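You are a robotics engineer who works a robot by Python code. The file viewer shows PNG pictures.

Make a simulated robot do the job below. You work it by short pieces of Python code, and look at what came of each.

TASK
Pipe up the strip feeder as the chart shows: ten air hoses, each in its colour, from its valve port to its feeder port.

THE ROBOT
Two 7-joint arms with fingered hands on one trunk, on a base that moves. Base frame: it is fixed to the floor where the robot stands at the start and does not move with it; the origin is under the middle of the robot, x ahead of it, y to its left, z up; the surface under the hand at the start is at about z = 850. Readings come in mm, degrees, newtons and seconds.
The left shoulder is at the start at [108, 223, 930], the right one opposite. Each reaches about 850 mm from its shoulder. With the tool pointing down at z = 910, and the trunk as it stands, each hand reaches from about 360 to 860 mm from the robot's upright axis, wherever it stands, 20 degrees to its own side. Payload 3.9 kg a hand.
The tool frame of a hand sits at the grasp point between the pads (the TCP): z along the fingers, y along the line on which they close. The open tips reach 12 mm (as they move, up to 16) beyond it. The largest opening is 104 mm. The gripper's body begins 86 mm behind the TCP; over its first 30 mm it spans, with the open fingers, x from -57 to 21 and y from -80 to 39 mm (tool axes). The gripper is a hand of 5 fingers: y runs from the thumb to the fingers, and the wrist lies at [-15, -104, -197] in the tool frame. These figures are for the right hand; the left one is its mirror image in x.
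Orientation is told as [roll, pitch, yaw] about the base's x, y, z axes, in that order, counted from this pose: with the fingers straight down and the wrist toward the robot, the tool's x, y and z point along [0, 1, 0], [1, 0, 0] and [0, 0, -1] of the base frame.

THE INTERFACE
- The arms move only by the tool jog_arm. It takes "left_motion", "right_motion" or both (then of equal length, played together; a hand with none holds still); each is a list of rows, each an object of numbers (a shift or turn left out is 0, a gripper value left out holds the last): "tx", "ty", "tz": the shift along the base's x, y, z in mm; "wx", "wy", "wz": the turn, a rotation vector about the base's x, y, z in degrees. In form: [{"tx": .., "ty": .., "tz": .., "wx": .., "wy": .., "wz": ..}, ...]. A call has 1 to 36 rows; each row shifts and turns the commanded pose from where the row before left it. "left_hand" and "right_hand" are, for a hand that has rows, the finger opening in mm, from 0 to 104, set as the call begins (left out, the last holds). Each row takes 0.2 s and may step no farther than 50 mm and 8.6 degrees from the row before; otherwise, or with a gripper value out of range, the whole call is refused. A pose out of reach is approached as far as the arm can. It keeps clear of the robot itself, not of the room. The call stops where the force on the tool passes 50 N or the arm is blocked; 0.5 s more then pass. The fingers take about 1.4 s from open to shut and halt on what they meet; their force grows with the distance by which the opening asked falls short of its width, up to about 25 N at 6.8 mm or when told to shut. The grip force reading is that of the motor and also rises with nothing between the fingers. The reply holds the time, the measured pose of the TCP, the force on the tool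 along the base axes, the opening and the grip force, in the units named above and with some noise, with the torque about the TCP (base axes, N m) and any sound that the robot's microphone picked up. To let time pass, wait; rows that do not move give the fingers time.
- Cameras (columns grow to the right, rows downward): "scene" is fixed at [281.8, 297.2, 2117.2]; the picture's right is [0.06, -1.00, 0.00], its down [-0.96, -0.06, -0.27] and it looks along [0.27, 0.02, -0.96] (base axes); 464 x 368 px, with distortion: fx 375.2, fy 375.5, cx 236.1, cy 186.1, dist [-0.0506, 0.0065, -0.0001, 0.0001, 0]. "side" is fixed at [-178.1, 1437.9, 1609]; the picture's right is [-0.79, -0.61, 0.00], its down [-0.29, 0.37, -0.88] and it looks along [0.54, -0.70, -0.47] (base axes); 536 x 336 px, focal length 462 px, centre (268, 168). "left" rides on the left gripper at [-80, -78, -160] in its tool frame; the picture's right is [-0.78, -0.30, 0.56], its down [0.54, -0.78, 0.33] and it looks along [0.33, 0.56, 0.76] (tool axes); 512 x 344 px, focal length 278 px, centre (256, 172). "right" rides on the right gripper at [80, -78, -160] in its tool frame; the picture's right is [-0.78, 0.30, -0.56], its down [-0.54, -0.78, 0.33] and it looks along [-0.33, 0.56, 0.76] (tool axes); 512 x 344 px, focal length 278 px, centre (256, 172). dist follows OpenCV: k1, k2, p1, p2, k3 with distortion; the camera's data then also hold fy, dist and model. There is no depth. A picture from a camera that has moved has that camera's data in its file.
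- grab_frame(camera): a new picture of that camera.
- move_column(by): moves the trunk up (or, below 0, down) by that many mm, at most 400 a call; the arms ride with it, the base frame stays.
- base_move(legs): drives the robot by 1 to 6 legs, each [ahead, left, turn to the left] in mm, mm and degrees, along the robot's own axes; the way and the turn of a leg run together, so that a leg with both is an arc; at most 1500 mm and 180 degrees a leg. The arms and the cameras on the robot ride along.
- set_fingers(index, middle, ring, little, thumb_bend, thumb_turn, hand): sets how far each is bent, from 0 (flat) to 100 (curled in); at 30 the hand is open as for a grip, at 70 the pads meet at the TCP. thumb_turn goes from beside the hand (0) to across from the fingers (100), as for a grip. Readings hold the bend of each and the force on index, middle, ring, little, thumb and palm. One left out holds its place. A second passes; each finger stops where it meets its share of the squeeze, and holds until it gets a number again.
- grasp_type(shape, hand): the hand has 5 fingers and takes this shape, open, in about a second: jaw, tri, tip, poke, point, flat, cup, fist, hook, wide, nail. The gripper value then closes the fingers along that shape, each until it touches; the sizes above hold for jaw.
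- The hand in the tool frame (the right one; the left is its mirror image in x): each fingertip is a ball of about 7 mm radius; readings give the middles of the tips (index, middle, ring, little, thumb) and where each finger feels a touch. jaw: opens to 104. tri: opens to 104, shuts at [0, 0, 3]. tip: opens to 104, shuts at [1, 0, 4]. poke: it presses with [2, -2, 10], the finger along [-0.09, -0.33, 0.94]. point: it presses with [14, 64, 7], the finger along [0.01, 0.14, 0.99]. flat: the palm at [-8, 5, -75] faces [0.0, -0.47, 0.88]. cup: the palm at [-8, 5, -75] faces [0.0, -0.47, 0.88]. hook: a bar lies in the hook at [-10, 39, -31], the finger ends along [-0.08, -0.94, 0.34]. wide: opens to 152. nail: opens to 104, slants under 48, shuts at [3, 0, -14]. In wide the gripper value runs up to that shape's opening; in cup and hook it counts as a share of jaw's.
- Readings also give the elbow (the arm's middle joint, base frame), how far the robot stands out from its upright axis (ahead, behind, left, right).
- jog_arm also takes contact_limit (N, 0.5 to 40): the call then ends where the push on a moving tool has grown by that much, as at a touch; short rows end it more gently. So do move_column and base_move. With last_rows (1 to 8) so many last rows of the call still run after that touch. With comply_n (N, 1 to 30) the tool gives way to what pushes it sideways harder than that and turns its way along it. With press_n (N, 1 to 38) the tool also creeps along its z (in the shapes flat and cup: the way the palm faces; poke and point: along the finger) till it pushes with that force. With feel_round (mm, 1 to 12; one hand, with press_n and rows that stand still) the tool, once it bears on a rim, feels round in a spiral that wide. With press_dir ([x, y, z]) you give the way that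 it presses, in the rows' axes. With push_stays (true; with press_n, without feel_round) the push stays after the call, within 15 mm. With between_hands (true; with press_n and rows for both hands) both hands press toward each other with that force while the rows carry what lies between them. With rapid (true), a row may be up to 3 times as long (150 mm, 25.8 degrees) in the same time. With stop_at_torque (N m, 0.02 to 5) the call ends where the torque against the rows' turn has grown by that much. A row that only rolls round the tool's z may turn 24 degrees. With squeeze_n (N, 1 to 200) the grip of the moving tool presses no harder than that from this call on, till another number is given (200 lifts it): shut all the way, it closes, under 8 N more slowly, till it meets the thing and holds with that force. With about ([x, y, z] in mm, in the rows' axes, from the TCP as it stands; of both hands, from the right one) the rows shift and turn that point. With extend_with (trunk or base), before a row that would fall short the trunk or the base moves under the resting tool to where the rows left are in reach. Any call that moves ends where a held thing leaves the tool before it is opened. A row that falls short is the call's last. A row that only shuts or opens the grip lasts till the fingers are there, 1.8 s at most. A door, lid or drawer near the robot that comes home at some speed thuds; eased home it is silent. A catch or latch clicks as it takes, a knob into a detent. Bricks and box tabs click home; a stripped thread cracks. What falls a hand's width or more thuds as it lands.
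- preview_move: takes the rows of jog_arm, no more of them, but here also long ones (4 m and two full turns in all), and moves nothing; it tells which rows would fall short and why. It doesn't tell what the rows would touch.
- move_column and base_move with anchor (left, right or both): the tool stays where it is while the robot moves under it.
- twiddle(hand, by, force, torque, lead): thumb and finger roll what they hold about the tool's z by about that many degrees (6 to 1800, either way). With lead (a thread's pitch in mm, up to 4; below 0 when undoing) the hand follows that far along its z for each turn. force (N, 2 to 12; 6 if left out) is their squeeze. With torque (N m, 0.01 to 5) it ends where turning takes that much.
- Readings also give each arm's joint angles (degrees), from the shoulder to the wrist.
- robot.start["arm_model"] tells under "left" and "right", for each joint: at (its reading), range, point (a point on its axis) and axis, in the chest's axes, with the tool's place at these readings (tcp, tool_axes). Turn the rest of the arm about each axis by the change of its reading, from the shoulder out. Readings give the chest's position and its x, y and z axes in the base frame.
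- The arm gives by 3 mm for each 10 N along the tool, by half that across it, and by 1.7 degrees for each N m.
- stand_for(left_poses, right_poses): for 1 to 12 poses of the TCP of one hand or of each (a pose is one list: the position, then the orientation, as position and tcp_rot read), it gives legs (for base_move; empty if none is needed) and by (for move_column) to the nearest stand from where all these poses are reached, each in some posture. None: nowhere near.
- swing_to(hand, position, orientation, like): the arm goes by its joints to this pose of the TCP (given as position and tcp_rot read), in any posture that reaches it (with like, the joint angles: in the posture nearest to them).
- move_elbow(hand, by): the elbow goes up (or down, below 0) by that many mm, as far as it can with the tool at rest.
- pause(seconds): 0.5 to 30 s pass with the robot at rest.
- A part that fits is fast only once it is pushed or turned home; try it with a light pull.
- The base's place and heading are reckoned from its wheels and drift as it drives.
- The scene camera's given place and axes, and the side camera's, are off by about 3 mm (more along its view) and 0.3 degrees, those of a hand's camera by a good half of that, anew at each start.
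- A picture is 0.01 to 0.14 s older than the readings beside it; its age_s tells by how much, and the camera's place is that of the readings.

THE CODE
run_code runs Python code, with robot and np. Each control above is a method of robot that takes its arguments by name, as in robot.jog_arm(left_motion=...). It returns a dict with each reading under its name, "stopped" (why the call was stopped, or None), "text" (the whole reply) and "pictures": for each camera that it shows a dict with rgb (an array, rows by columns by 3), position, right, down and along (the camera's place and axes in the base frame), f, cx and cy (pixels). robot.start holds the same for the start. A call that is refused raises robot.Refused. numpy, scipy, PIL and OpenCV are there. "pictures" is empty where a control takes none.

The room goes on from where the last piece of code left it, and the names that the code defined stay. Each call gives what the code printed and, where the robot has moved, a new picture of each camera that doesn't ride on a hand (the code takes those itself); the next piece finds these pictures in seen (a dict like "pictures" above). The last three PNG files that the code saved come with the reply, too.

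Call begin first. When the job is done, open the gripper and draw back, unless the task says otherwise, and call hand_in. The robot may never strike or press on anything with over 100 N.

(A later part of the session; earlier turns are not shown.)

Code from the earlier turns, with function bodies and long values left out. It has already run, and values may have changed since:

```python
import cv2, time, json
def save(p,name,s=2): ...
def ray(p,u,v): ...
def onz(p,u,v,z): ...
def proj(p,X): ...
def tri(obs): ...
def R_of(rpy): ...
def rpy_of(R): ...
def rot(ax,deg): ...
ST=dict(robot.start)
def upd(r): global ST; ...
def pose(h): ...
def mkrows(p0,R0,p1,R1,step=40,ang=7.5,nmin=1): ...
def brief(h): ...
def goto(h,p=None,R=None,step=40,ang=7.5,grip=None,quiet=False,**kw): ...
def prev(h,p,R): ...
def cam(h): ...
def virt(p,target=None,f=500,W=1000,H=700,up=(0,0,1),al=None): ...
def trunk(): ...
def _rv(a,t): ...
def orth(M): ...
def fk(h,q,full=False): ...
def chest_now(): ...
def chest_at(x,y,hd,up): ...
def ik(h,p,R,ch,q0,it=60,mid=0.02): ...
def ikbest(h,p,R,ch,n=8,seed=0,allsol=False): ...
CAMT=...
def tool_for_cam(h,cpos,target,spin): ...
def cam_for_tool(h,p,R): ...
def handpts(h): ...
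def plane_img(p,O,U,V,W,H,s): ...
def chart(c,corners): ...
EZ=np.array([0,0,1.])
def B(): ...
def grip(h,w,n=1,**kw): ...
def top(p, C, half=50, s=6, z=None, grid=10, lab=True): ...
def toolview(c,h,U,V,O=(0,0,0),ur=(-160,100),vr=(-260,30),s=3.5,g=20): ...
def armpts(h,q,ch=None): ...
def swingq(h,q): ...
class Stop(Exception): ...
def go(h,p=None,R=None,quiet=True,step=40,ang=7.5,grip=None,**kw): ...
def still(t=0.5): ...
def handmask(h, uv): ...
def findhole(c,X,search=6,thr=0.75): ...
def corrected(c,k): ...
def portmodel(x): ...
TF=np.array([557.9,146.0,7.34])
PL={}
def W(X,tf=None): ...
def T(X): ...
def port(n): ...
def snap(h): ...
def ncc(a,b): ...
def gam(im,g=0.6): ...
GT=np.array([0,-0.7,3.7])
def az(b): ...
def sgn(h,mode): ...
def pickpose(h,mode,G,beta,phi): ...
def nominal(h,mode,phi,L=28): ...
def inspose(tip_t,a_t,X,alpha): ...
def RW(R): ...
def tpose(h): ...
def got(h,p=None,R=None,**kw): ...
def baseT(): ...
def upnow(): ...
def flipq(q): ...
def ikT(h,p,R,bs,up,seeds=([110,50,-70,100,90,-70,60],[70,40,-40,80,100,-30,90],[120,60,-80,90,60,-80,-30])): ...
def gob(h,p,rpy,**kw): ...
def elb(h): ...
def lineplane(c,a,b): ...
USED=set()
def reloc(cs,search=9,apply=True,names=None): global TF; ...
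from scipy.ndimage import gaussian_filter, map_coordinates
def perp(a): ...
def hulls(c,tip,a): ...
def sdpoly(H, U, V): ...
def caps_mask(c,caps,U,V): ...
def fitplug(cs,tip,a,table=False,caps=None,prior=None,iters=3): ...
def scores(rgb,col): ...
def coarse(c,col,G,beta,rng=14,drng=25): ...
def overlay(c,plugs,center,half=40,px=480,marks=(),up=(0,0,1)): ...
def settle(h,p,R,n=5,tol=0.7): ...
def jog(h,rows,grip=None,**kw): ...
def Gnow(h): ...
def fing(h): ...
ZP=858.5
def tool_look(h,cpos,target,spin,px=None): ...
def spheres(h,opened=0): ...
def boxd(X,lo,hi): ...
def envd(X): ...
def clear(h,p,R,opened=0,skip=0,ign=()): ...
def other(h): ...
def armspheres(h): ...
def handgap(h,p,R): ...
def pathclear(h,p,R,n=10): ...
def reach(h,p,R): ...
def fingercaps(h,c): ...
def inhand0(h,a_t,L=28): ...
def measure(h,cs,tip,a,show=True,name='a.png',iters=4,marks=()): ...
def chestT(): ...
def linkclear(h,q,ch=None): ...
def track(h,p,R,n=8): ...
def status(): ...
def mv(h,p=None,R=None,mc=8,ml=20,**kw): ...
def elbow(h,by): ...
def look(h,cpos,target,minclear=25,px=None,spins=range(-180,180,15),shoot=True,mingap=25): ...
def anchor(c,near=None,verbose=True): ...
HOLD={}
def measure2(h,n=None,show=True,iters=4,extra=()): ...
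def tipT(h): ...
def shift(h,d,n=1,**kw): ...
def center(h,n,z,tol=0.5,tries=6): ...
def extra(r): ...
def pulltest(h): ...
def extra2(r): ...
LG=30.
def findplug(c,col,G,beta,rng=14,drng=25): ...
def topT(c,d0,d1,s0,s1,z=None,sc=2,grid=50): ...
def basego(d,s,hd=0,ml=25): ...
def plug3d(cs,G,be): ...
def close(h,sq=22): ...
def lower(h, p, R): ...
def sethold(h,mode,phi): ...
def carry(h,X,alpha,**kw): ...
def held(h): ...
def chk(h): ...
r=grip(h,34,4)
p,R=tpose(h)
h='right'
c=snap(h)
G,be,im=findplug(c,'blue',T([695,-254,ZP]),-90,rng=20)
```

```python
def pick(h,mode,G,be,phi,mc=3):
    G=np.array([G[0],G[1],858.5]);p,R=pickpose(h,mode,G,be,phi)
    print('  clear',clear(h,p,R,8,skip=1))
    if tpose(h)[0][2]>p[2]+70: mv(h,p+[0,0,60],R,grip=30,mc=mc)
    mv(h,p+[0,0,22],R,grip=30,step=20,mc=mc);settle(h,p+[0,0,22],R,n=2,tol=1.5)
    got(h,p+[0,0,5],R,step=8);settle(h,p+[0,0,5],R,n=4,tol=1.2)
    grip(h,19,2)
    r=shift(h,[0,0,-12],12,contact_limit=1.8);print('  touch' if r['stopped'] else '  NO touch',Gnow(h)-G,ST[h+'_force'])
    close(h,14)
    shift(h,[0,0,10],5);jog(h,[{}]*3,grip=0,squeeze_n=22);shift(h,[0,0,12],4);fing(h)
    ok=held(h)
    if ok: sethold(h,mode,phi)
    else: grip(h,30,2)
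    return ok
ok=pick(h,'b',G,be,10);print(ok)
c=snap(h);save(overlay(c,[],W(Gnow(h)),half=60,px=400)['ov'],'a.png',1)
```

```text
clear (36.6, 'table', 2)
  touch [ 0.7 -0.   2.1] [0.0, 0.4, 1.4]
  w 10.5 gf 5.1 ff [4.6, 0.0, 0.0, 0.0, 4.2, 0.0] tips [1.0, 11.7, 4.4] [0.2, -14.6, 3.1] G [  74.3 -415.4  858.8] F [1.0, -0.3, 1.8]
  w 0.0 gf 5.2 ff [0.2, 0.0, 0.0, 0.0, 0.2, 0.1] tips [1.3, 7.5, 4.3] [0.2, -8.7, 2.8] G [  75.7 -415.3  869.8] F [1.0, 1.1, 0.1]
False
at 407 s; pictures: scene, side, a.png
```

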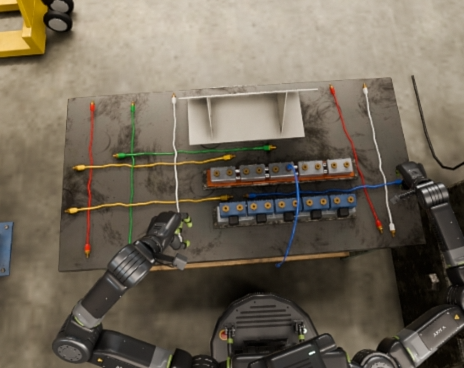

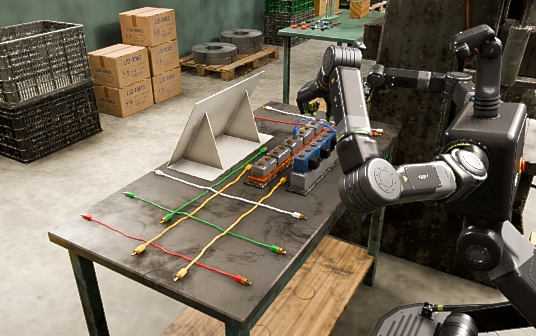

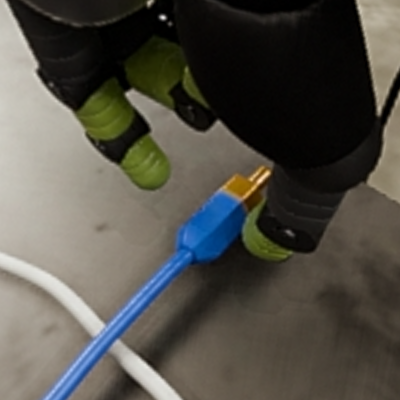

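```python
def viewplug(h,col,G,be,rng=14,drng=25,R=None,dist=215,px=None):
    # put the lying plug in the free part of the hand camera, with the hand as it is turned (or R)
    R=tpose(h)[1] if R is None else R
    px=px or ((150,240) if h=='right' else (362,240))
    dv=CAMT[h]['R']@np.array([(px[0]-256)/278,(px[1]-172)/278,1]);dv/=np.linalg.norm(dv)
    for dd in np.arange(dist,420,10):
        p=np.array([G[0],G[1],ZP])-R@(CAMT[h]['p']+dv*dd)
        if clear(h,p,R,8)[0]>30: break
    mv(h,p,R);still();c=snap(h);return findplug(c,col,G,be,rng,drng)
def pick(h,mode,G,be,phi,mc=3,press=5):
    G=np.array([G[0],G[1],858.5]);p,R=pickpose(h,mode,G,be,phi)
    print('  clear',clear(h,p,R,8,skip=1))
    if tpose(h)[0][2]>p[2]+70: mv(h,p+[0,0,60],R,grip=30,mc=mc)
    mv(h,p+[0,0,22],R,grip=30,step=20,mc=mc);settle(h,p+[0,0,22],R,n=2,tol=1.5)
    got(h,p+[0,0,5],R,step=8);settle(h,p+[0,0,5],R,n=4,tol=1.2)
    grip(h,21,2)
    r=shift(h,[0,0,-12],12,contact_limit=1.8);print('  touch' if r['stopped'] else '  NO touch',Gnow(h)-G,ST[h+'_force'])
    jog(h,[{}]*5,press_n=press,press_dir=[0,0,-1]);fing(h)
    for i in range(3):
        jog(h,[{}]*4,grip=0,squeeze_n=15,press_n=press,press_dir=[0,0,-1]);fing(h)
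        if ST[h+'_gripper_force']>12: break
    shift(h,[0,0,14],7);jog(h,[{}]*3,grip=0,squeeze_n=22);shift(h,[0,0,12],4);fing(h)
    ok=held(h)
    if ok: sethold(h,mode,phi)
    else: grip(h,30,2)
    return ok
mv(h,tpose(h)[0]+[0,0,40],mc=0)
G,be,im=viewplug(h,'blue',G,be)
ok=pick(h,'b',G,be,10);print(ok)
c=snap(h);save(np.hstack([im,overlay(c,[],W(Gnow(h)),half=60,px=400)['ov']]),'a.png',1)
```

```text
blue G [  73.7 -416.5  858.5] beta -84.4
  clear (36.6, 'table', 2)
  touch [ 0.6 -1.1 -0.4] [-1.4, 0.1, 0.4]
  w 22.3 gf 0.1 ff [0.9, 0.1, 0.0, 0.0, 3.0, 0.0] tips [-0.2, 17.1, 4.2] [0.2, -17.9, 2.7] G [  74.5 -417.2  857.9] F [0.5, 0.0, 3.8]
  w 11.4 gf 4.4 ff [11.2, 0.0, 0.1, 0.0, 7.7, 0.0] tips [2.1, 11.0, 3.8] [1.0, -14.0, 2.8] G [  73.4 -415.3  859.4] F [0.7, 1.0, 5.0]
  w 13.3 gf 4.5 ff [5.1, 0.1, 0.1, 0.0, 6.4, 0.0] tips [0.8, 11.1, 4.6] [1.0, -14.0, 2.8] G [  73.5 -416.   858.7] F [0.3, 0.9, 4.6]
  w 13.3 gf 5.1 ff [5.2, 0.0, 0.1, 0.0, 6.9, 0.1] tips [0.8, 11.1, 4.6] [1.0, -14.0, 2.8] G [  73.5 -415.9  858.7] F [0.2, -0.9, 5.2]
  w 0.1 gf 22.0 ff [0.0, 0.0, 0.1, 0.0, 0.0, 0.0] tips [5.6, 2.0, 3.9] [-1.4, -5.3, 2.4] G [  72.1 -415.7  883.2] F [1.6, -0.1, 0.6]
False
at 430 s; pictures: scene, side, a.png
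```

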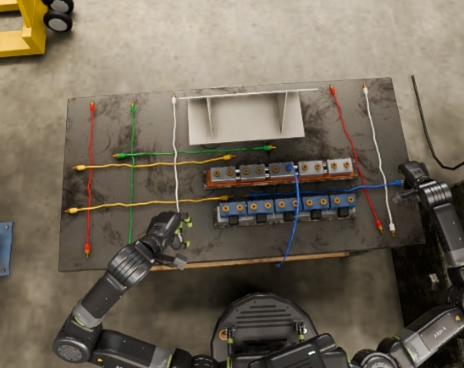

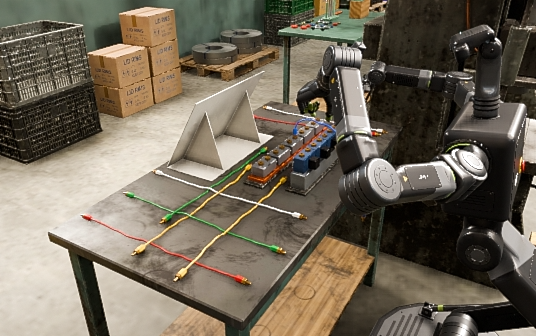

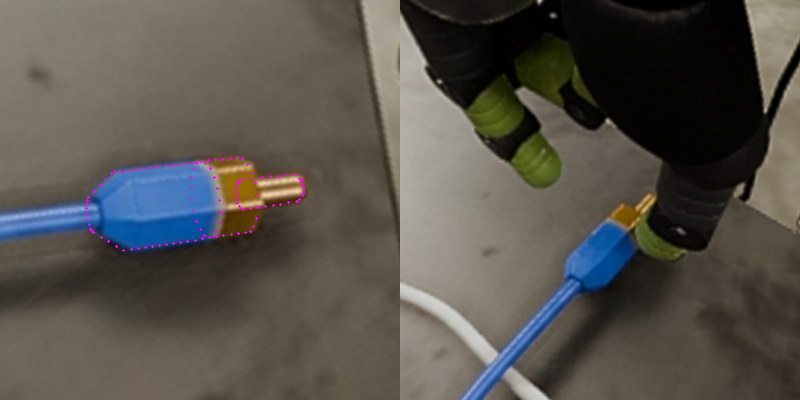

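```python
SHAPE={'left':'tip','right':'tip'}
def shape(h,s):
    if ST[h+'_shape']!=s: upd(robot.grasp_type(shape=s,hand=h))
def pickn(h,mode,G,be,phi=0,mc=3,sq=5,sq2=12):
    G=np.array([G[0],G[1],858.5]);p,R=pickpose(h,mode,G,be,phi)
    gt=np.array([-2.5 if h=='left' else 2.5,-0.5,-14.8]);p=G-R@gt
    pre=G-R@GT+[0,0,45]
    if ST[h+'_shape']!='nail':
        if clear(h,*tpose(h),45)[0]<20: mv(h,tpose(h)[0]+[0,0,50],mc=0)
        shape(h,'nail');grip(h,27,2)
    mv(h,pre,R,grip=27,mc=mc)
    got(h,p+[0,0,14],R,step=12);settle(h,p+[0,0,14],R,n=3,tol=1.2);fing(h)
    r=shift(h,[0,0,-22],14,contact_limit=2);print('  touch' if r['stopped'] else '  NO touch',Gnow(h)-G,ST[h+'_force'])
    jog(h,[{}]*4,press_n=3,press_dir=[0,0,-1]);fing(h)
    for i in range(4):
        jog(h,[{}]*5,grip=0,squeeze_n=sq,press_n=3,press_dir=[0,0,-1]);fing(h)
        if ST[h+'_gripper_force']>sq*0.7: break
    shift(h,[0,0,24],3);fing(h)
    jog(h,[{}]*3,grip=0,squeeze_n=sq2);fing(h)
    ok=held(h)
    if ok: sethold(h,mode,phi)
    return ok
mv(h,tpose(h)[0]+[0,0,30],mc=0)
G,be,im=viewplug(h,'blue',G,be)
ok=pickn(h,'b',G,be,0);print(ok)
c=snap(h);save(np.hstack([im,overlay(c,[],W(Gnow(h)),half=45,px=400)['ov']]),'a.png',1)
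```

```text
blue G [  70.8 -415.5  858.5] beta -85.3
  w 26.8 gf 0.1 ff [0.0, 0.0, 0.0, 0.1, 0.0, 0.0] tips [1.8, 20.5, -15.1] [1.6, -20.8, -14.5] G [  71.1 -417.   872.8] F [-0.4, -0.3, 0.2]
  touch [ 0.2 -0.  -0.8] [0.7, 0.1, 2.1]
  w 26.6 gf 0.1 ff [3.0, 0.0, 0.0, 0.1, 0.1, 0.0] tips [1.3, 21.5, -13.3] [1.6, -20.8, -14.5] G [  71.3 -416.2  857.6] F [-1.1, 0.7, 3.6]
  w 11.9 gf 4.9 ff [6.0, 0.1, 0.0, 0.0, 5.1, 0.0] tips [2.3, 12.3, -14.4] [2.0, -14.4, -14.6] G [  70.5 -416.1  857.5] F [0.6, 1.2, 4.2]
  w 11.8 gf 4.4 ff [4.0, 0.1, 0.1, 0.0, 3.7, 0.1] tips [2.3, 12.3, -14.4] [2.0, -14.4, -14.6] G [  71.  -416.6  880.4] F [-0.2, -0.1, -0.5]
  w 10.3 gf 12.6 ff [9.0, 0.1, 0.0, 0.0, 8.9, 0.0] tips [3.9, 10.4, -15.0] [3.0, -14.4, -15.3] G [  70.1 -415.3  880.8] F [-0.1, -0.1, 0.2]
True
at 446 s; pictures: scene, side, a.png
```

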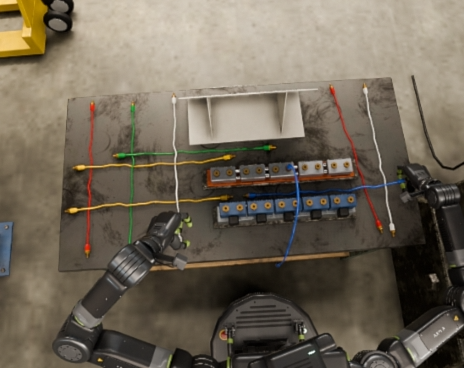

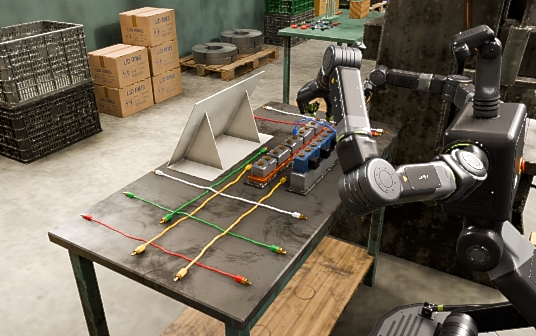

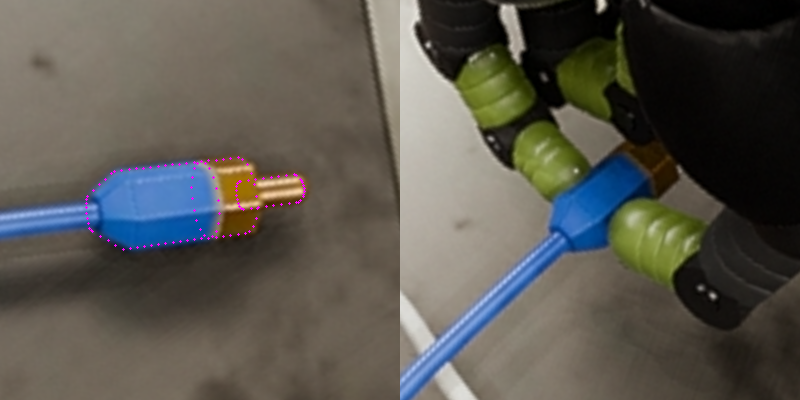

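```python
def column(by):
    r=upd(robot.move_column(by=by))
    if r['stopped']: print(r['stopped'])
def planq(h,X,R): return mv(h,np.array(X,float)-R@(inhand0(h,np.zeros(3))),R,step=25,ang=6)
R0=tpose(h)[1]
for X in ([70,-445,940],[65,-450,1050],[60,-430,1130]):
    planq(h,X,R0);chk(h)
column(120);chk(h);print(Gnow(h));fing(h);status()
```

```text
[  63.8 -429.8 1250.4]
  w 9.4 gf 12.0 ff [10.0, 0.0, 0.0, 0.0, 9.9, 0.0] tips [2.9, 11.0, -13.8] [4.3, -13.2, -15.3] G [  63.8 -429.8 1250.4] F [0.5, 0.7, -0.2]
left [ -99.9  297.1 1270.1] elbow [-311.1  551.5 1218.7] hand (300.1, 'valve', 0) links (336, 'table', 0) q [  95   57  -42  104   94 -100   47]
right [  65.1 -433.3 1235.8] elbow [-270.7 -364.1 1258.1] hand (178.5, 'press', 22) links (193, 'press', 7) q [103  40 -39  36  55 -94 -18]
at 452 s; pictures: scene, side
```

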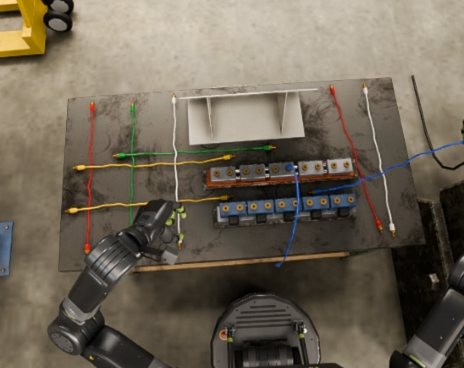

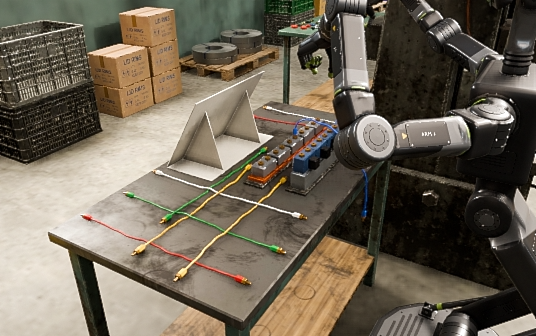

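```python
R1=rot('x',-30)@rot('y',-50)@R0
planq(h,[60,-420,1340],R1);chk(h)
planq(h,[55,-400,1420],R1);chk(h);still(1)
c=snap('left');c2_=snap(h);status()
```

```text
left [-100.3  297.4 1271.5] elbow [-310.   551.1 1220.2] hand (301.6, 'valve', 0) links (336, 'table', 0) q [  95   57  -41  104   94 -100   47]
right [  69.4 -405.2 1414.7] elbow [-306.3 -407.9 1207. ] hand (231.9, 'press', 22) links (137, 'guard', 0) q [ 91  50 -25  76  55 -65 -30]
at 457 s; pictures: scene, side
```

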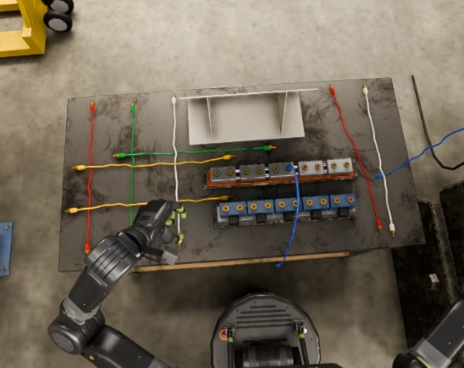

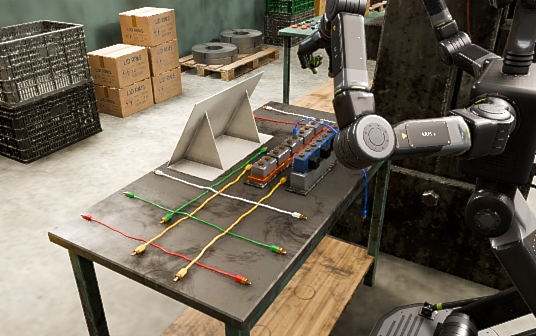

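```python
planq(h,[30,-370,1490],R1);chk(h)
mv('left',[-150,330,1200])
basego(-720,100,0);chk('right')
planq('right',[-260,-130,1480],R1);chk('right')
shape('left','tip');grip('left',34,2)
tb,ab=nominal('left','b',50,0)
Xg=np.array([-260,-70,990.])
p,R=inspose(GT,ab,Xg+[-50,100,-20],-60);mv('left',p,R);still(3);c=snap('left');status()
save(virt(c,W(Xg),f=600,W=700,H=600),'a.png',1)
```

```text
base [-726.1   98.1   -1.9] up 234.0
left [-311.5   30.9  971.8] elbow [-424.6  387.7 1027.5] hand (184.4, 'table', 0) links (263, 'table', 0) q [  59   16  -78  125   11 -103  131]
right [-247.2 -138.3 1471.3] elbow [-455.4 -312.8 1282.1] hand (401.9, 'guard', 22) links (194, 'guard', 0) q [106  35 -35 106  42 -97   5]
at 475 s; pictures: scene, side, a.png
```

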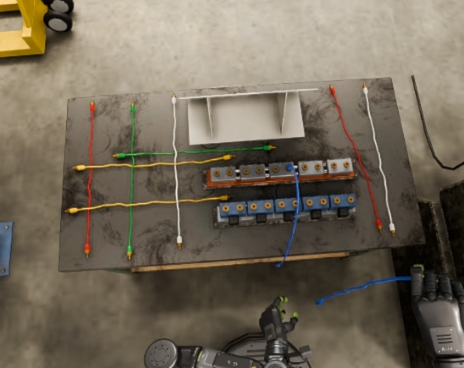

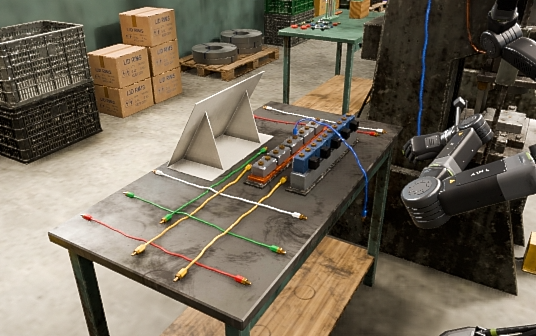

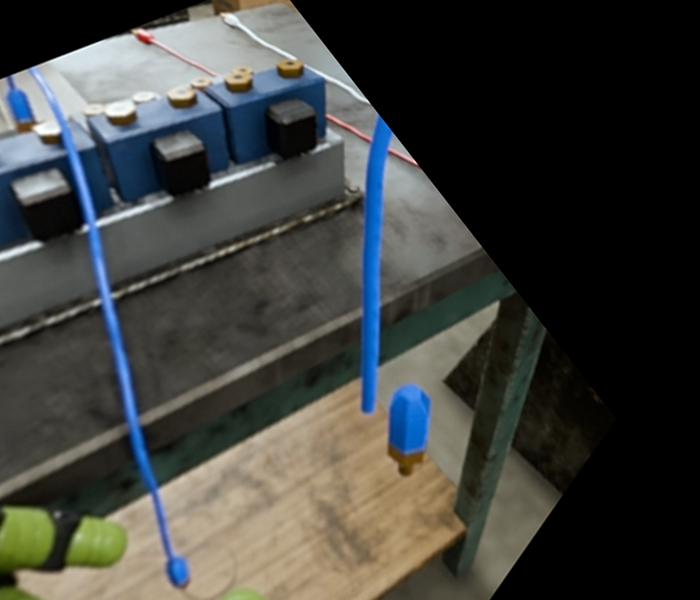

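```python
def coarseair(c,col,X,rng=70):
    # X: world guess of the grasp point of a plug that hangs tip down; returns pixel of that point
    br,bo=scores(c['rgb'],col);dist=np.linalg.norm(X-c['position']);S_=1.5;half=rng+40;N=int(2*half*S_)
    vs=[virt(dict(c,rgb=m.astype(np.float32)),X,f=dist*S_,W=N,H=N) for m in (br,bo)];v=vs[0]
    best=None;m=int(40*S_);U,V=np.meshgrid(np.arange(2*m+1)+N/2-m,np.arange(2*m+1)+N/2-m)
    for tl in (-16,-8,0,8,16):
        a=-EZ*np.cos(np.radians(tl))+v['right']*np.sin(np.radians(tl));Hs=hulls(v,X+LG*a,a);sd=[sdpoly(H,U,V) for H in Hs]
        mo=(sd[2]<0)|(sd[3]<0);mb=((sd[0]<0)|(sd[1]<0))&~mo;ring=(np.min(sd[:3],0)<6*S_)&~mb&~mo
        if col=='yellow': sc=cv2.matchTemplate(vs[0]['rgb'],((mb|mo)*1.-ring*.6).astype(np.float32),cv2.TM_CCORR)
        else: sc=cv2.matchTemplate(vs[0]['rgb'],(mb*1.-(ring*.1+mo*.3)).astype(np.float32),cv2.TM_CCORR)+cv2.matchTemplate(vs[1]['rgb'],(mo*1.-(ring|mb)*.6).astype(np.float32),cv2.TM_CCORR)
        vv,uu=np.unravel_index(sc.argmax(),sc.shape)
        if best is None or sc[vv,uu]>best[0]: best=(sc[vv,uu],uu+m,vv+m,(mo|mb).sum())
    o,d=ray(v,best[1],best[2]);return proj(c,o+d*dist)[0],best[0]/best[3]
def swing(h,col,X,n=6,dt=0.5):
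    out=[]
    for i in range(n):
        c=snap(h);uv,s=coarseair(c,col,W(X));out.append(uv)
        if i<n-1: still(dt)
    out=np.array(out);return out,c
for k in range(3):
    o,c=swing('left','blue',Xg+[0,-20,-30]);print(ST['clock'],np.ptp(o,axis=0),o.mean(0));still(6)
```

```text
480.3 [97.4 55. ] [421.8 198. ]
490.0 [71.1  9.5] [427.8 195.6]
498.8 [0.  0.1] [426.5 197.8]
at 505 s; pictures: scene, side
```

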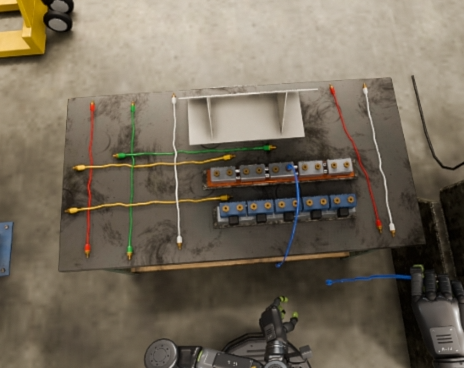

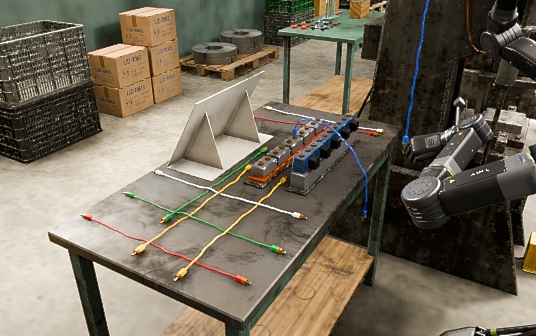

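```python
o,c=swing('left','blue',Xg+[0,-20,-30],n=4);print(o)
X,res=tri([(seen['scene'],329,282),(seen['side'],406,139)]);print(T(X),res)
X2,res=tri([(seen['scene'],329,282),(seen['side'],406,139),(c,*o[-1])]);print(T(X2),res)
save(c,'a.png',1.5)
```

```text
[[426.5 197.7]
 [426.5 197.7]
 [426.5 197.7]
 [426.5 197.8]]
[-247.   -97.1  961.1] [1.0, 1.0]
[-247.2  -97.2  960.4] [1.2, 1.1, 0.9]
at 506 s; pictures: scene, side, a.png
```

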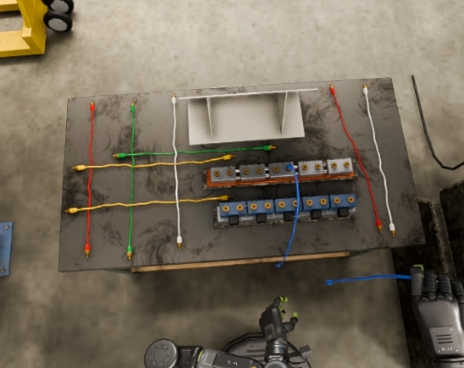

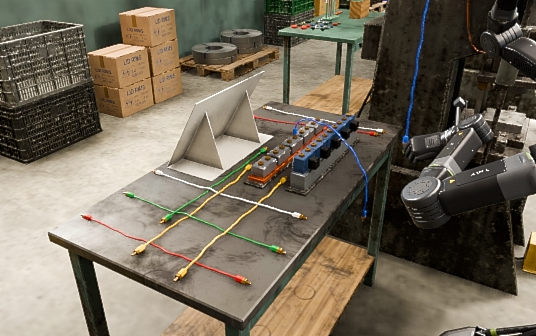

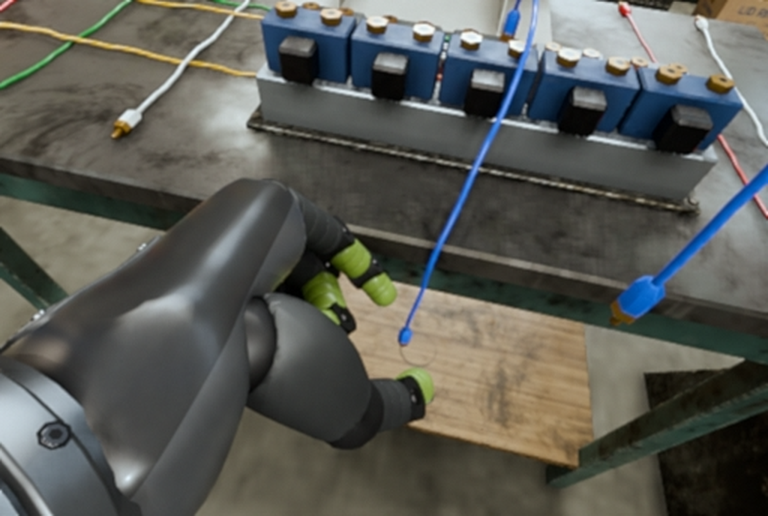

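```python
def hexaz(cs,tip,a):
    # azimuth (table frame, mod 60) of the flats' normals of an upright plug
    th=np.arange(0,60,2.);sc=np.zeros(len(th))
    for c in cs:
        I=c['rgb'].astype(float).mean(-1);dv=c['position']-tip
        for i,t in enumerate(th):
            for k in range(6):
                n=az(t+30+60*k+TF[2]);n=n-(n@a)*a;n/=np.linalg.norm(n);vh=dv-(dv@a)*a;vh/=np.linalg.norm(vh)
                if n@vh<0.62: continue
                tn=np.cross(a,vh);v=[]
                for off in (-1.0,1.0):
                    uv=proj(c,[tip-a*l+n*7.9+tn*off for l in np.arange(24,37,1.)]);v.append(map_coordinates(I,[uv[:,1],uv[:,0]],order=1).mean())
                sc[i]+=abs(v[0]-v[1])/(v[0]+v[1]+20)
    return th[sc.argmax()],sc.max()/(sc.mean()+1e-6)
def waitstill(h,col,X,tmax=60):
    for i in range(int(tmax/6)):
        o,c=swing(h,col,X,n=3,dt=0.5)
        if np.ptp(o,axis=0).max()<1.0: return c,o[-1]
        still(5)
    raise Stop('still swinging')
def airview(h,mode,phi,Xg,al,back=70,dz=None):
    a_t=nominal(h,mode,phi,0)[1];dz=(-35 if mode=='b' else 30) if dz is None else dz
    p,R=inspose(GT,a_t,Xg-az(al)*back+[0,0,dz],al);mv(h,p,R,step=30)
def airfit(h,col,cs,uvs):
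    X,res=tri([(c,*uv) for c,uv in zip(cs,uvs)])
    tip,a=fitplug(cs,X-EZ*LG,-EZ,iters=4,prior=lambda t,an:an[:2]/0.3);hx=hexaz(cs,tip,a)
    print('  air G',T(tip-LG*a),'axis',np.round(rot('z',-TF[2])@a,2).tolist(),'tri',res,'hex %d (%.1f)'%hx)
    return tip,a,hx[0],[overlay(c,[(tip,a)],tip-22*a,half=36,px=330)['ov'] for c in cs]
h='left';Xg=T(X2)
airview(h,'b',50,Xg,-90);ca,ua=waitstill(h,'blue',Xg)
airview(h,'b',50,Xg,-40);cb,ub=waitstill(h,'blue',Xg)
tip,a,hx,ims=airfit(h,'blue',[ca,cb],[ua,ub]);save(np.hstack(ims+[overlay(c,[(tip,a)],tip-22*a,half=36,px=330)['ov']]),'a.png',1);status()
```

```text
air G [-244.3  -97.1  960.6] axis [0.02, -0.03, -1.0] tri [0.3, 0.3] hex 44 (2.5)
left [-302.3  -50.8  929.4] elbow [-438.5  254.5 1004.8] hand (156.1, 'table', 0) links (265, 'table', 0) q [  56   -7  -84   98    1 -114  145]
right [-247.2 -138.5 1471.3] elbow [-455.4 -309.3 1279.7] hand (402.0, 'guard', 22) links (193, 'guard', 0) q [106  35 -35 106  42 -97   5]
at 512 s; pictures: scene, side, a.png
```

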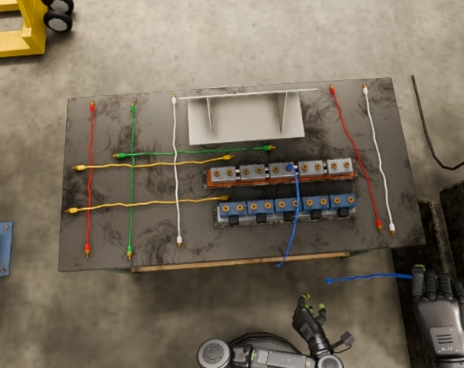

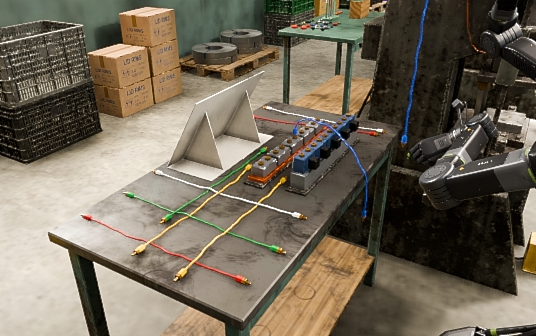

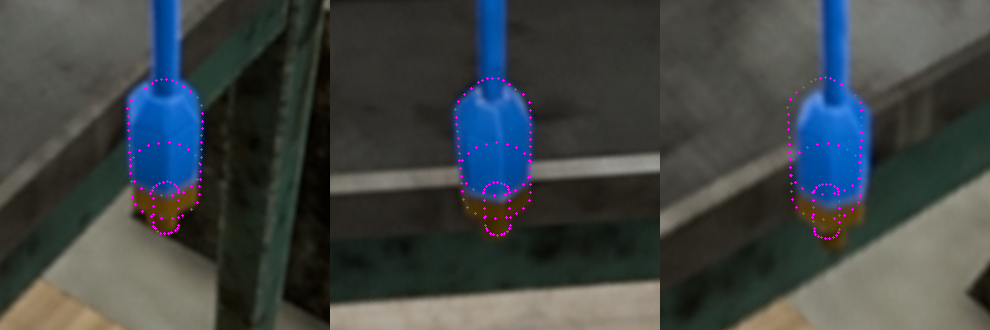

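```python
def graspR(h,mode,phi,a,al):
    a_t=nominal(h,mode,phi,0)[1];R=inspose(GT,a_t,[0,0,0],al)[1];ax=np.cross(-EZ,a)
    return (rot(ax,np.degrees(np.arcsin(min(1,np.linalg.norm(ax))))) if np.linalg.norm(ax)>1e-4 else np.eye(3))@R
def airgrasp(h,mode,phi,cs,tip,a,hx,al0,opening=36,deep=0.7,lg=None):
    lg=lg or LG
    aT=rot('z',-TF[2])@a;Gh=T(tip-lg*a)
    al=al0+((hx+90-al0+30)%60-30)
    R=graspR(h,mode,phi,aT,al);p=Gh+az(al)*deep-R@GT
    mv(h,p-az(al)*55,R,grip=opening);got(h,p-az(al)*14,R,step=12);settle(h,p-az(al)*14,R,n=2,tol=1.5);still()
    c=snap(h);t0=tip.copy();a0=a.copy()
    tip,a=fitplug([c],tip,a,iters=3,caps=[fingercaps(h,c)],prior=lambda t,an:np.r_[(t-LG*an-(t0-LG*a0))/1.5,(an-a0)/0.02])
    ims=[overlay(c,[(tip,a)],tip-22*a,half=36,px=330)['ov']];dG=T(tip-lg*a)-Gh;print('  al %.0f correction'%al,dG)
    if np.linalg.norm(dG)<6: p=p+dG
    got(h,p,R,step=6);settle(h,p,R,n=4,tol=1.0)
    close(h,22);jog(h,[{}]*3,grip=0,squeeze_n=22);fing(h);ok=held(h) and ST[h+'_gripper_force']>12
    if ok: sethold(h,mode,phi)
    c=snap(h);ims.append(overlay(c,[],W(Gnow(h)),half=36,px=330)['ov'])
    return ok,ims
ok,ims=airgrasp('left','b',52,[ca,cb],tip,a,hx,-95);print(ok);save(np.hstack(ims),'a.png',1);status()
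```

```text
al -106 correction [  0.3  -8.6 -14.9]
  w 10.2 gf 22.0 ff [20.5, 0.0, 0.0, 0.1, 20.6, 0.1] tips [-2.1, 12.7, 3.8] [0.3, -10.5, 2.1] G [-244.4  -99.4  962.7] F [-0.7, -0.1, 0.1]
  w 10.1 gf 22.1 ff [20.8, 0.0, 0.0, 0.1, 20.8, 0.1] tips [-0.7, 11.9, 3.2] [0.3, -10.5, 2.1] G [-244.6  -98.6  962.6] F [-0.3, -0.9, -0.3]
True
left [-244.8  -96.6  964.5] elbow [-385.2  362.2 1105.2] hand (132.2, 'table', 0) links (257, 'sol', 7) q [ 75  12 -86  91  46 -44  90]
right [-247.2 -138.5 1471.3] elbow [-455.  -311.  1280.4] hand (402.3, 'guard', 22) links (194, 'guard', 0) q [106  35 -35 106  42 -97   5]
at 524 s; pictures: scene, side, a.png
```

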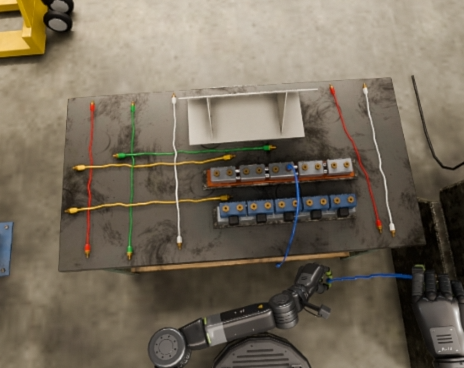

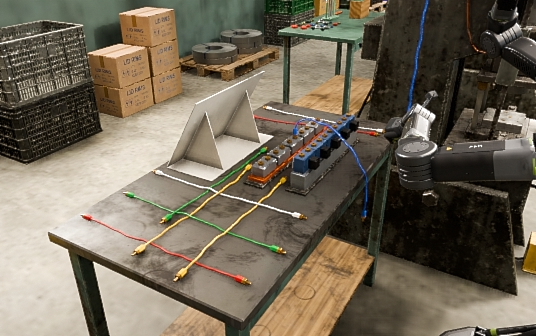

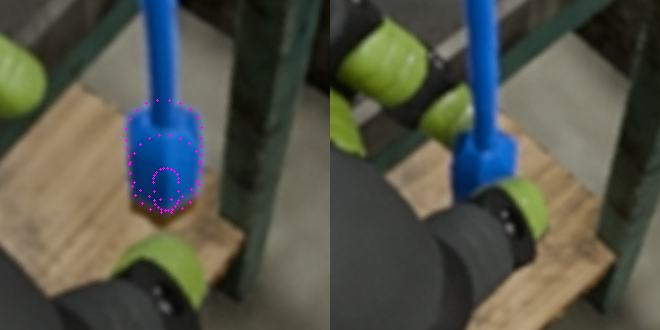

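```python
def chk2():
    chk('left');chk('right')
def carryG(h,X,al,**kw):
    # grasp point to X with the plug tip down
    return carry(h,np.array(X,float)-[0,0,LG],al,**kw)
carryG('left',[-240,20,1120],-90,step=25);chk2()
carryG('right',[-260,-200,1300],60,step=25,ang=6);chk2()
carryG('right',[-280,-200,1120],60,step=25);chk2()
basego(-610,70,0);chk2();status()
carryG('left',[40,40,1120],-90,step=25);chk2()
```

```text
base [-607.    72.4   -1.8] up 234.0
left [-126.3   -3.9 1121.4] elbow [-281.9  420.  1193.2] hand (161.0, 'sol', 0) links (297, 'sol', 5) q [ 90  28 -75 110  57 -67 100]
right [-156.9 -214.  1118.3] elbow [-525.9 -232.1  882.9] hand (169.0, 'sol', 14) links (211, 'guard', 7) q [ 11  12  31 126  66 -66  57]
at 538 s; pictures: scene, side
```

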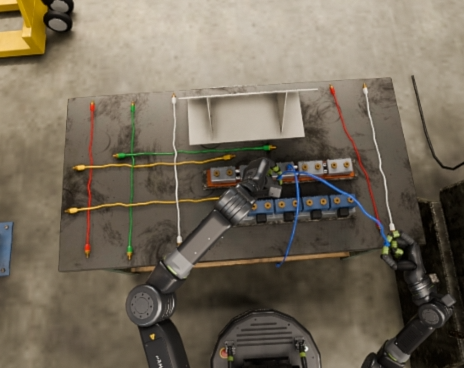

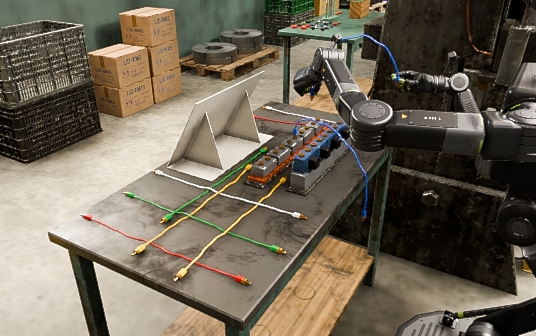

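```python
carryG('right',[-235,-130,1120],70,step=25);chk2()
carryG('left',[20,30,1160],-90,step=25);chk2()
column(-110);chk2();basego(-585,70,0);chk2()
carryG('left',[120,10,1040],-88,step=25);chk2()
carryG('right',[-235,-115,900],75,step=20);chk2();status()
```

```text
base [-587.1   68.2   -1.5] up 170.0
left t 545.1 p [676.8, 171.2, 1044.0] rpy [-38.3, -0.2, 9.2] F [-0.1, 0.9, 0.9] w 9.8 gf 22.2 q [92.4, 11.2, -71.1, 54.5, 71.9, -52.7, 59.2] stop None
   err 4.4 mm 0.4 deg
left [ 118.6    8.9 1041.2] elbow [-219.6  328.  1124.7] hand (79.8, 'plugE', 0) links (152, 'valve', 4) q [ 92  11 -71  55  72 -53  59]
right [-230.7 -100.1  897.9] elbow [-680.2 -232.2  831.5] hand (62.9, 'table', 12) links (220, 'table', 7) q [-21  14  14 127  94 -44  20]
at 547 s; pictures: scene, side
```

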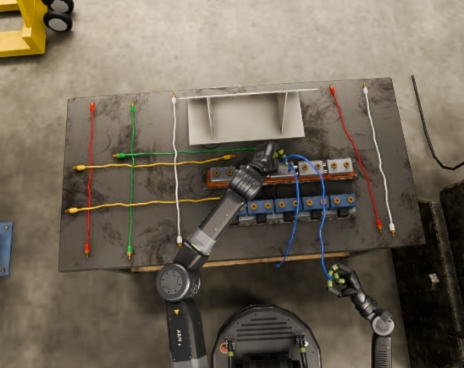

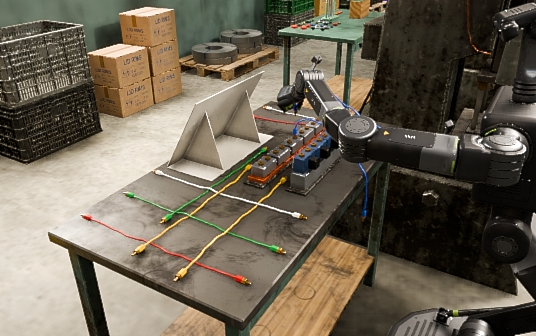

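```python
carryG('right',[-225,-50,850],75,step=20);chk2()
carryG('left',[135,22,985],-88,step=15);chk2()
carryG('right',[-195,-45,765],75,step=15,contact_limit=2.5);chk2();print(ST['stopped'],Gnow('right'),ST['left_force'],ST['right_force'])
```

```text
None [-192.4  -44.8  768.3] [0.3, -0.5, -0.4] [0.3, -0.1, -0.2]
at 555 s; pictures: scene, side
```

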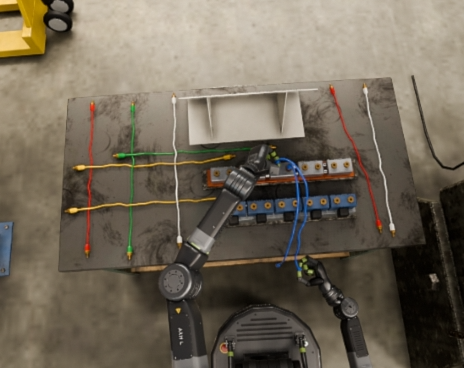

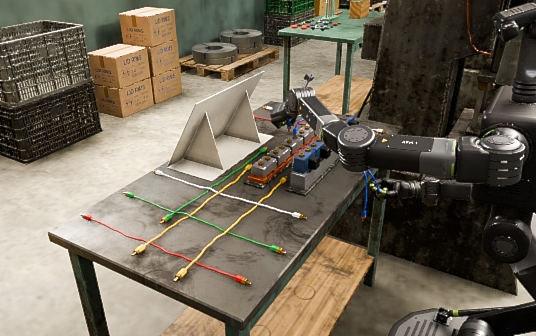

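```python
def letgo(h,back=60,w=34):
    r=grip(h,w,4);extra2(r);p,R=tpose(h);z=R[:,2].copy()
    if z[2]>-0.3: z[2]=0
    mv(h,p-z*back,R,step=15,mc=0)
letgo('right',70)
mv('right',[-270,-170,900]);mv('right',[-230,-220,1130]);elbow('right',150)
basego(-520,70,0);chk('left');print(tipT('left')-PL['F'])
```

```text
elbow right [-678.3 -457.5 1075.2] None
base [-515.1   66.4   -1.6] up 173.0
[65.   0.6 37.1]
at 566 s; pictures: scene, side
```

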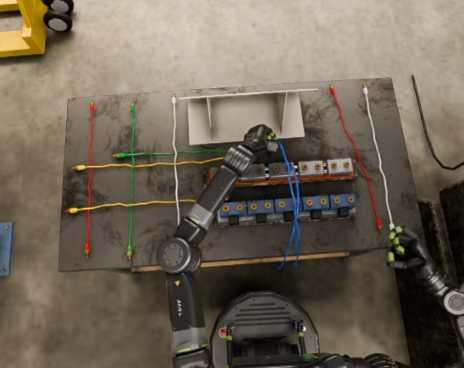

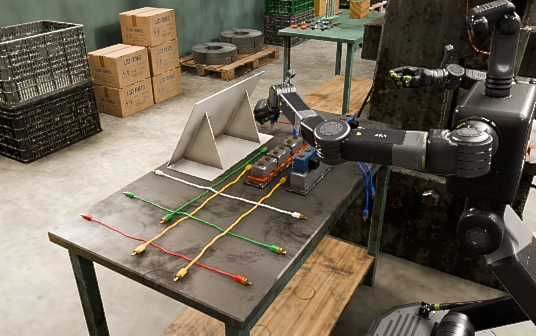

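```python
carry('left',PL['F']+[0,0,40],-88,step=15);chk('left')
shape('right','tip');grip('right',14,1)
mv('right',[-60,-130,1130],R_of([55,-15,35]));status()
cr=look('right',PL['F']+[-95,-250,165],PL['F']+[0,0,15],minclear=45)
cl=snap('left');reloc([cr,cl])
t_,a_=measure2('left','F')
```

```text
left [136.3  23.3 987.8] elbow [-170.4  385.9 1088.2] hand (40.9, 'plugE', 5) links (103, 'valve', 5) q [ 86  21 -74  75  63 -51  73]
right [ -59.5 -130.6 1129.4] elbow [-300.1 -391.7 1015.9] hand (149.3, 'valve', 15) links (153, 'guard', 0) q [ 60  47 -20  91 119 -80  12]
look right spin -45 tcp [ 169.4 -115.8  988.5] (54.9, 'feeder', 5) 107 elbow [-181.  -247.5 1084.5] (86, 'valve', 4)
reloc C D F G J K A B C D shift [-1.63, -2.6, 0.13] max err 2.3 med 1.1
  anchor right C D F G J K  [0.71, -0.16, -0.96, 0.05, -0.02, -0.03] rms 0.14
  anchor left A B C D  [1.83, 0.21, 0.75, -0.03, -0.07, -0.05] rms 0.06
tip [ 4.7  8.8 38.9] tilt d 1.3 s 11.3 | phi 40.6 L 31.2 off [ 0.3 -0.6 -0.3] gf 22.0
at 580 s; pictures: scene, side, a.png
```

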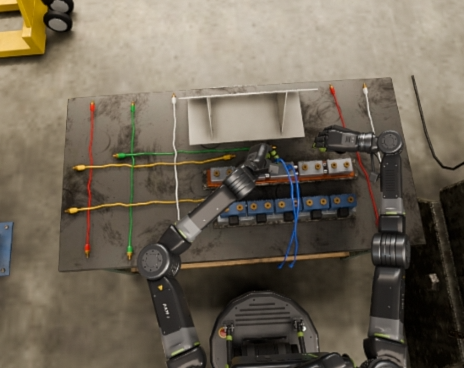

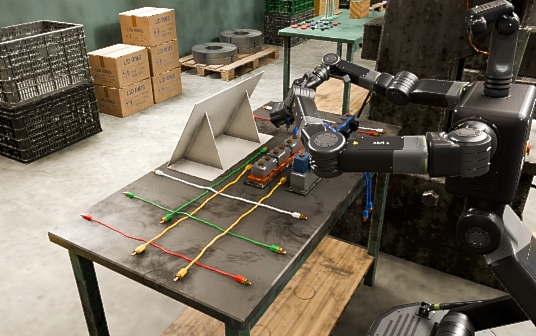

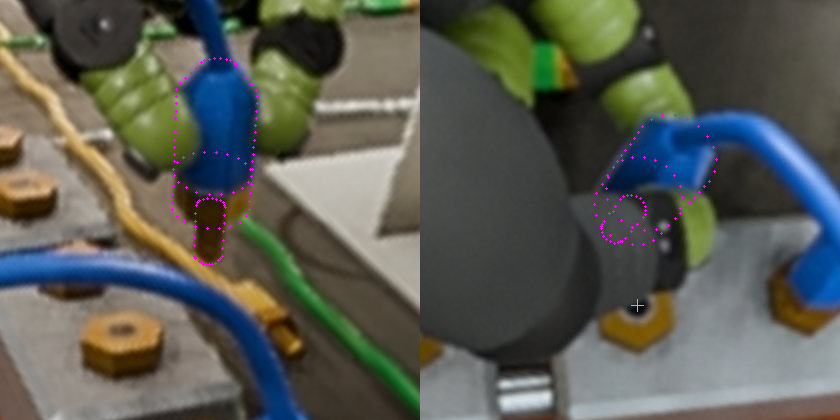

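```python
def align(h,n,al,z=10,rounds=3,mc=4):
    for i in range(rounds):
        p,R=inspose(*HOLD[h],PL[n]+[0,0,z],al)
        if i==0: print('  seated clearance',clear(h,p-[0,0,z+15],R,skip=1))
        mv(h,p,R,step=12,ang=4,mc=mc);chk(h);still()
        t_,a_=measure2(h,n)
        if np.degrees(np.hypot(a_[0],a_[1]))<2.5: break
align('left','F',-88)
```

```text
seated clearance (10.9, 'feeder', 14)
  anchor right C D F  [0.7, -0.06, -0.87, 0.11, -0.05, -0.05] rms 0.06
  anchor left A B C  [1.25, 0.02, 0.21, 0.02, -0.03, -0.1] rms 0.09
tip [-1.2 -2.3 10.3] tilt d 0.8 s -2.4 | phi 43.0 L 30.4 off [-0.1 -0.8  0.2] gf 21.7
at 582 s; pictures: scene, side, a.png
```

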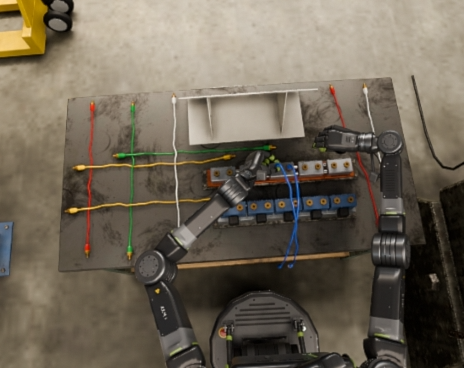

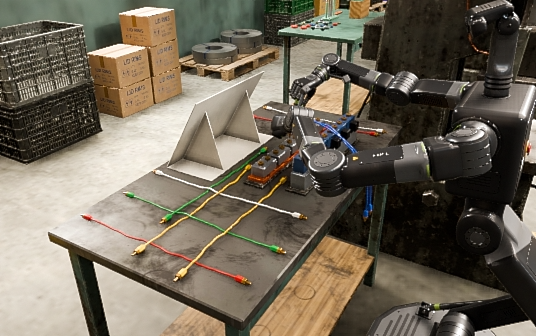

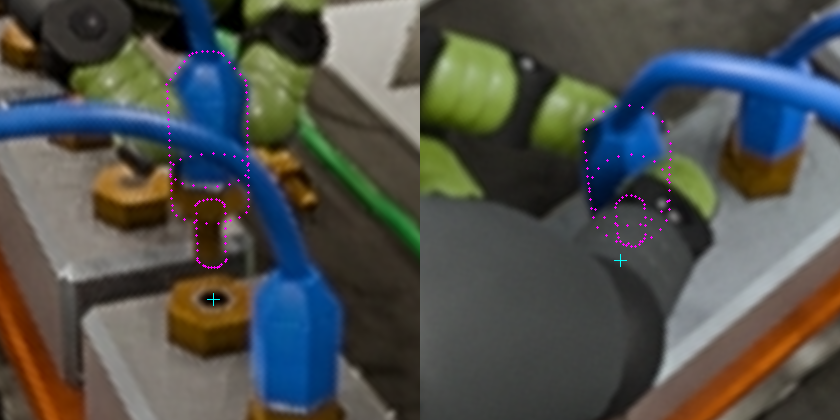

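```python
def portpic(h,n,cams=None,half=24,px=360):
    return [overlay(anchor(snap(k),verbose=False),[],port(n)+[0,0,8],half=half,px=px,marks=[port(n)])['ov'] for k in (cams or [other(h)])]
def insert(h,n,fr=3):
    center(h,n,4,tol=0.8,tries=4);ims=[]
    r=shift(h,[0,0,-14],14,contact_limit=3);print('  touch' if r['stopped'] else '  no touch',tipT(h)-PL[n]);ims+=portpic(h,n)
    snapd='snap' in r['text']
    if tipT(h)[2]-PL[n][2]>-4:
        r=jog(h,[{}]*4,press_n=13,press_dir=[0,0,-1],feel_round=fr);extra2(r);print('  felt',tipT(h)-PL[n]);snapd|='snap' in r['text']
    if tipT(h)[2]-PL[n][2]<-5:
        for f in (17,21):
            if snapd and tipT(h)[2]-PL[n][2]<-12: break
            r=jog(h,[{}]*8,press_n=f,press_dir=[0,0,-1]);extra2(r);snapd|='snap' in r['text'];print('  press',f,tipT(h)-PL[n],ST[h+'_force'])
    fing(h);ims+=portpic(h,n,[other(h),h]);save(gam(np.hstack(ims),0.75),'a.png',1)
    return snapd
print(insert('left','F'))
```

```text
centred [-0.3 -0.3  4.3] 1
  touch [ 1.9 -0.4 -0.2]
  >> the left tool went since the first touch: [0.2, -3.3, -7.9] | stopped in row 4 (left hand): it sank and bears again, or is held from two sides; the commanded pose is now the measured one
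  felt [ 0.8 -3.1 -8.2]
  >> heard: snap
  press 17 [  1.3  -2.4 -13.4] [0.5, 2.6, 12.4]
  w 8.9 gf 22.1 ff [22.4, 0.1, 0.1, 0.0, 21.9, 0.0] tips [-0.7, 10.8, 4.4] [-1.9, -10.7, 2.6] G [135.   20.9 934.4] F [0.5, 2.6, 12.4]
True
at 595 s; pictures: scene, side, a.png
```

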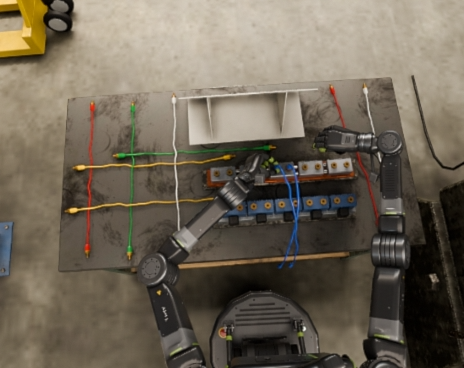

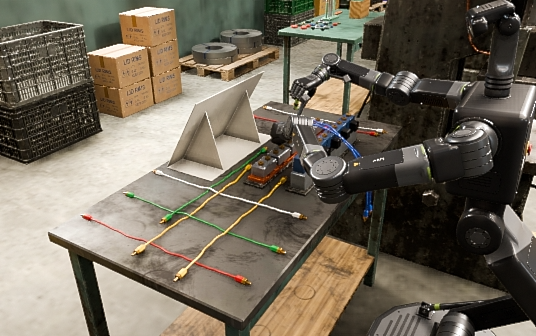

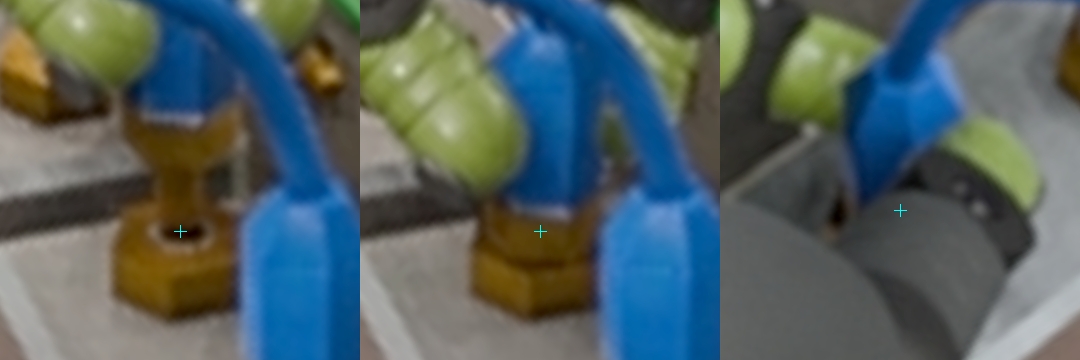

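```python
def finish(h,n,back=40):
    ok=pulltest(h)
    if not ok: raise Stop('pull test')
    jog(h,[dict(tz=-1.5)]);grip(h,26,4);USED.add(n)
    p,R=tpose(h);got(h,p-R[:,2]*back+[0,0,6],R,step=10,contact_limit=6)
    if ST['stopped']: print(ST['stopped'])
finish('left','F')
mv('left',tpose('left')[0]+[-20,60,110])
mv('right',[120,-170,1130]);mv('right',[-80,-120,1250],R_of([30,-10,20]));status()
```

```text
pull F -3.9 dz 0.4
left [ 113.9  111.6 1079.5] elbow [-199.3  466.7 1091.3] hand (123.8, 'valve', 5) links (172, 'valve', 6) q [ 85  37 -63  88  74 -53  73]
right [ -80.6 -120.8 1247.8] elbow [-261.7 -387.7 1127.4] hand (271.6, 'valve', 0) links (181, 'guard', 0) q [ 90  46 -27 101  96 -95  42]
at 610 s; pictures: scene, side
```

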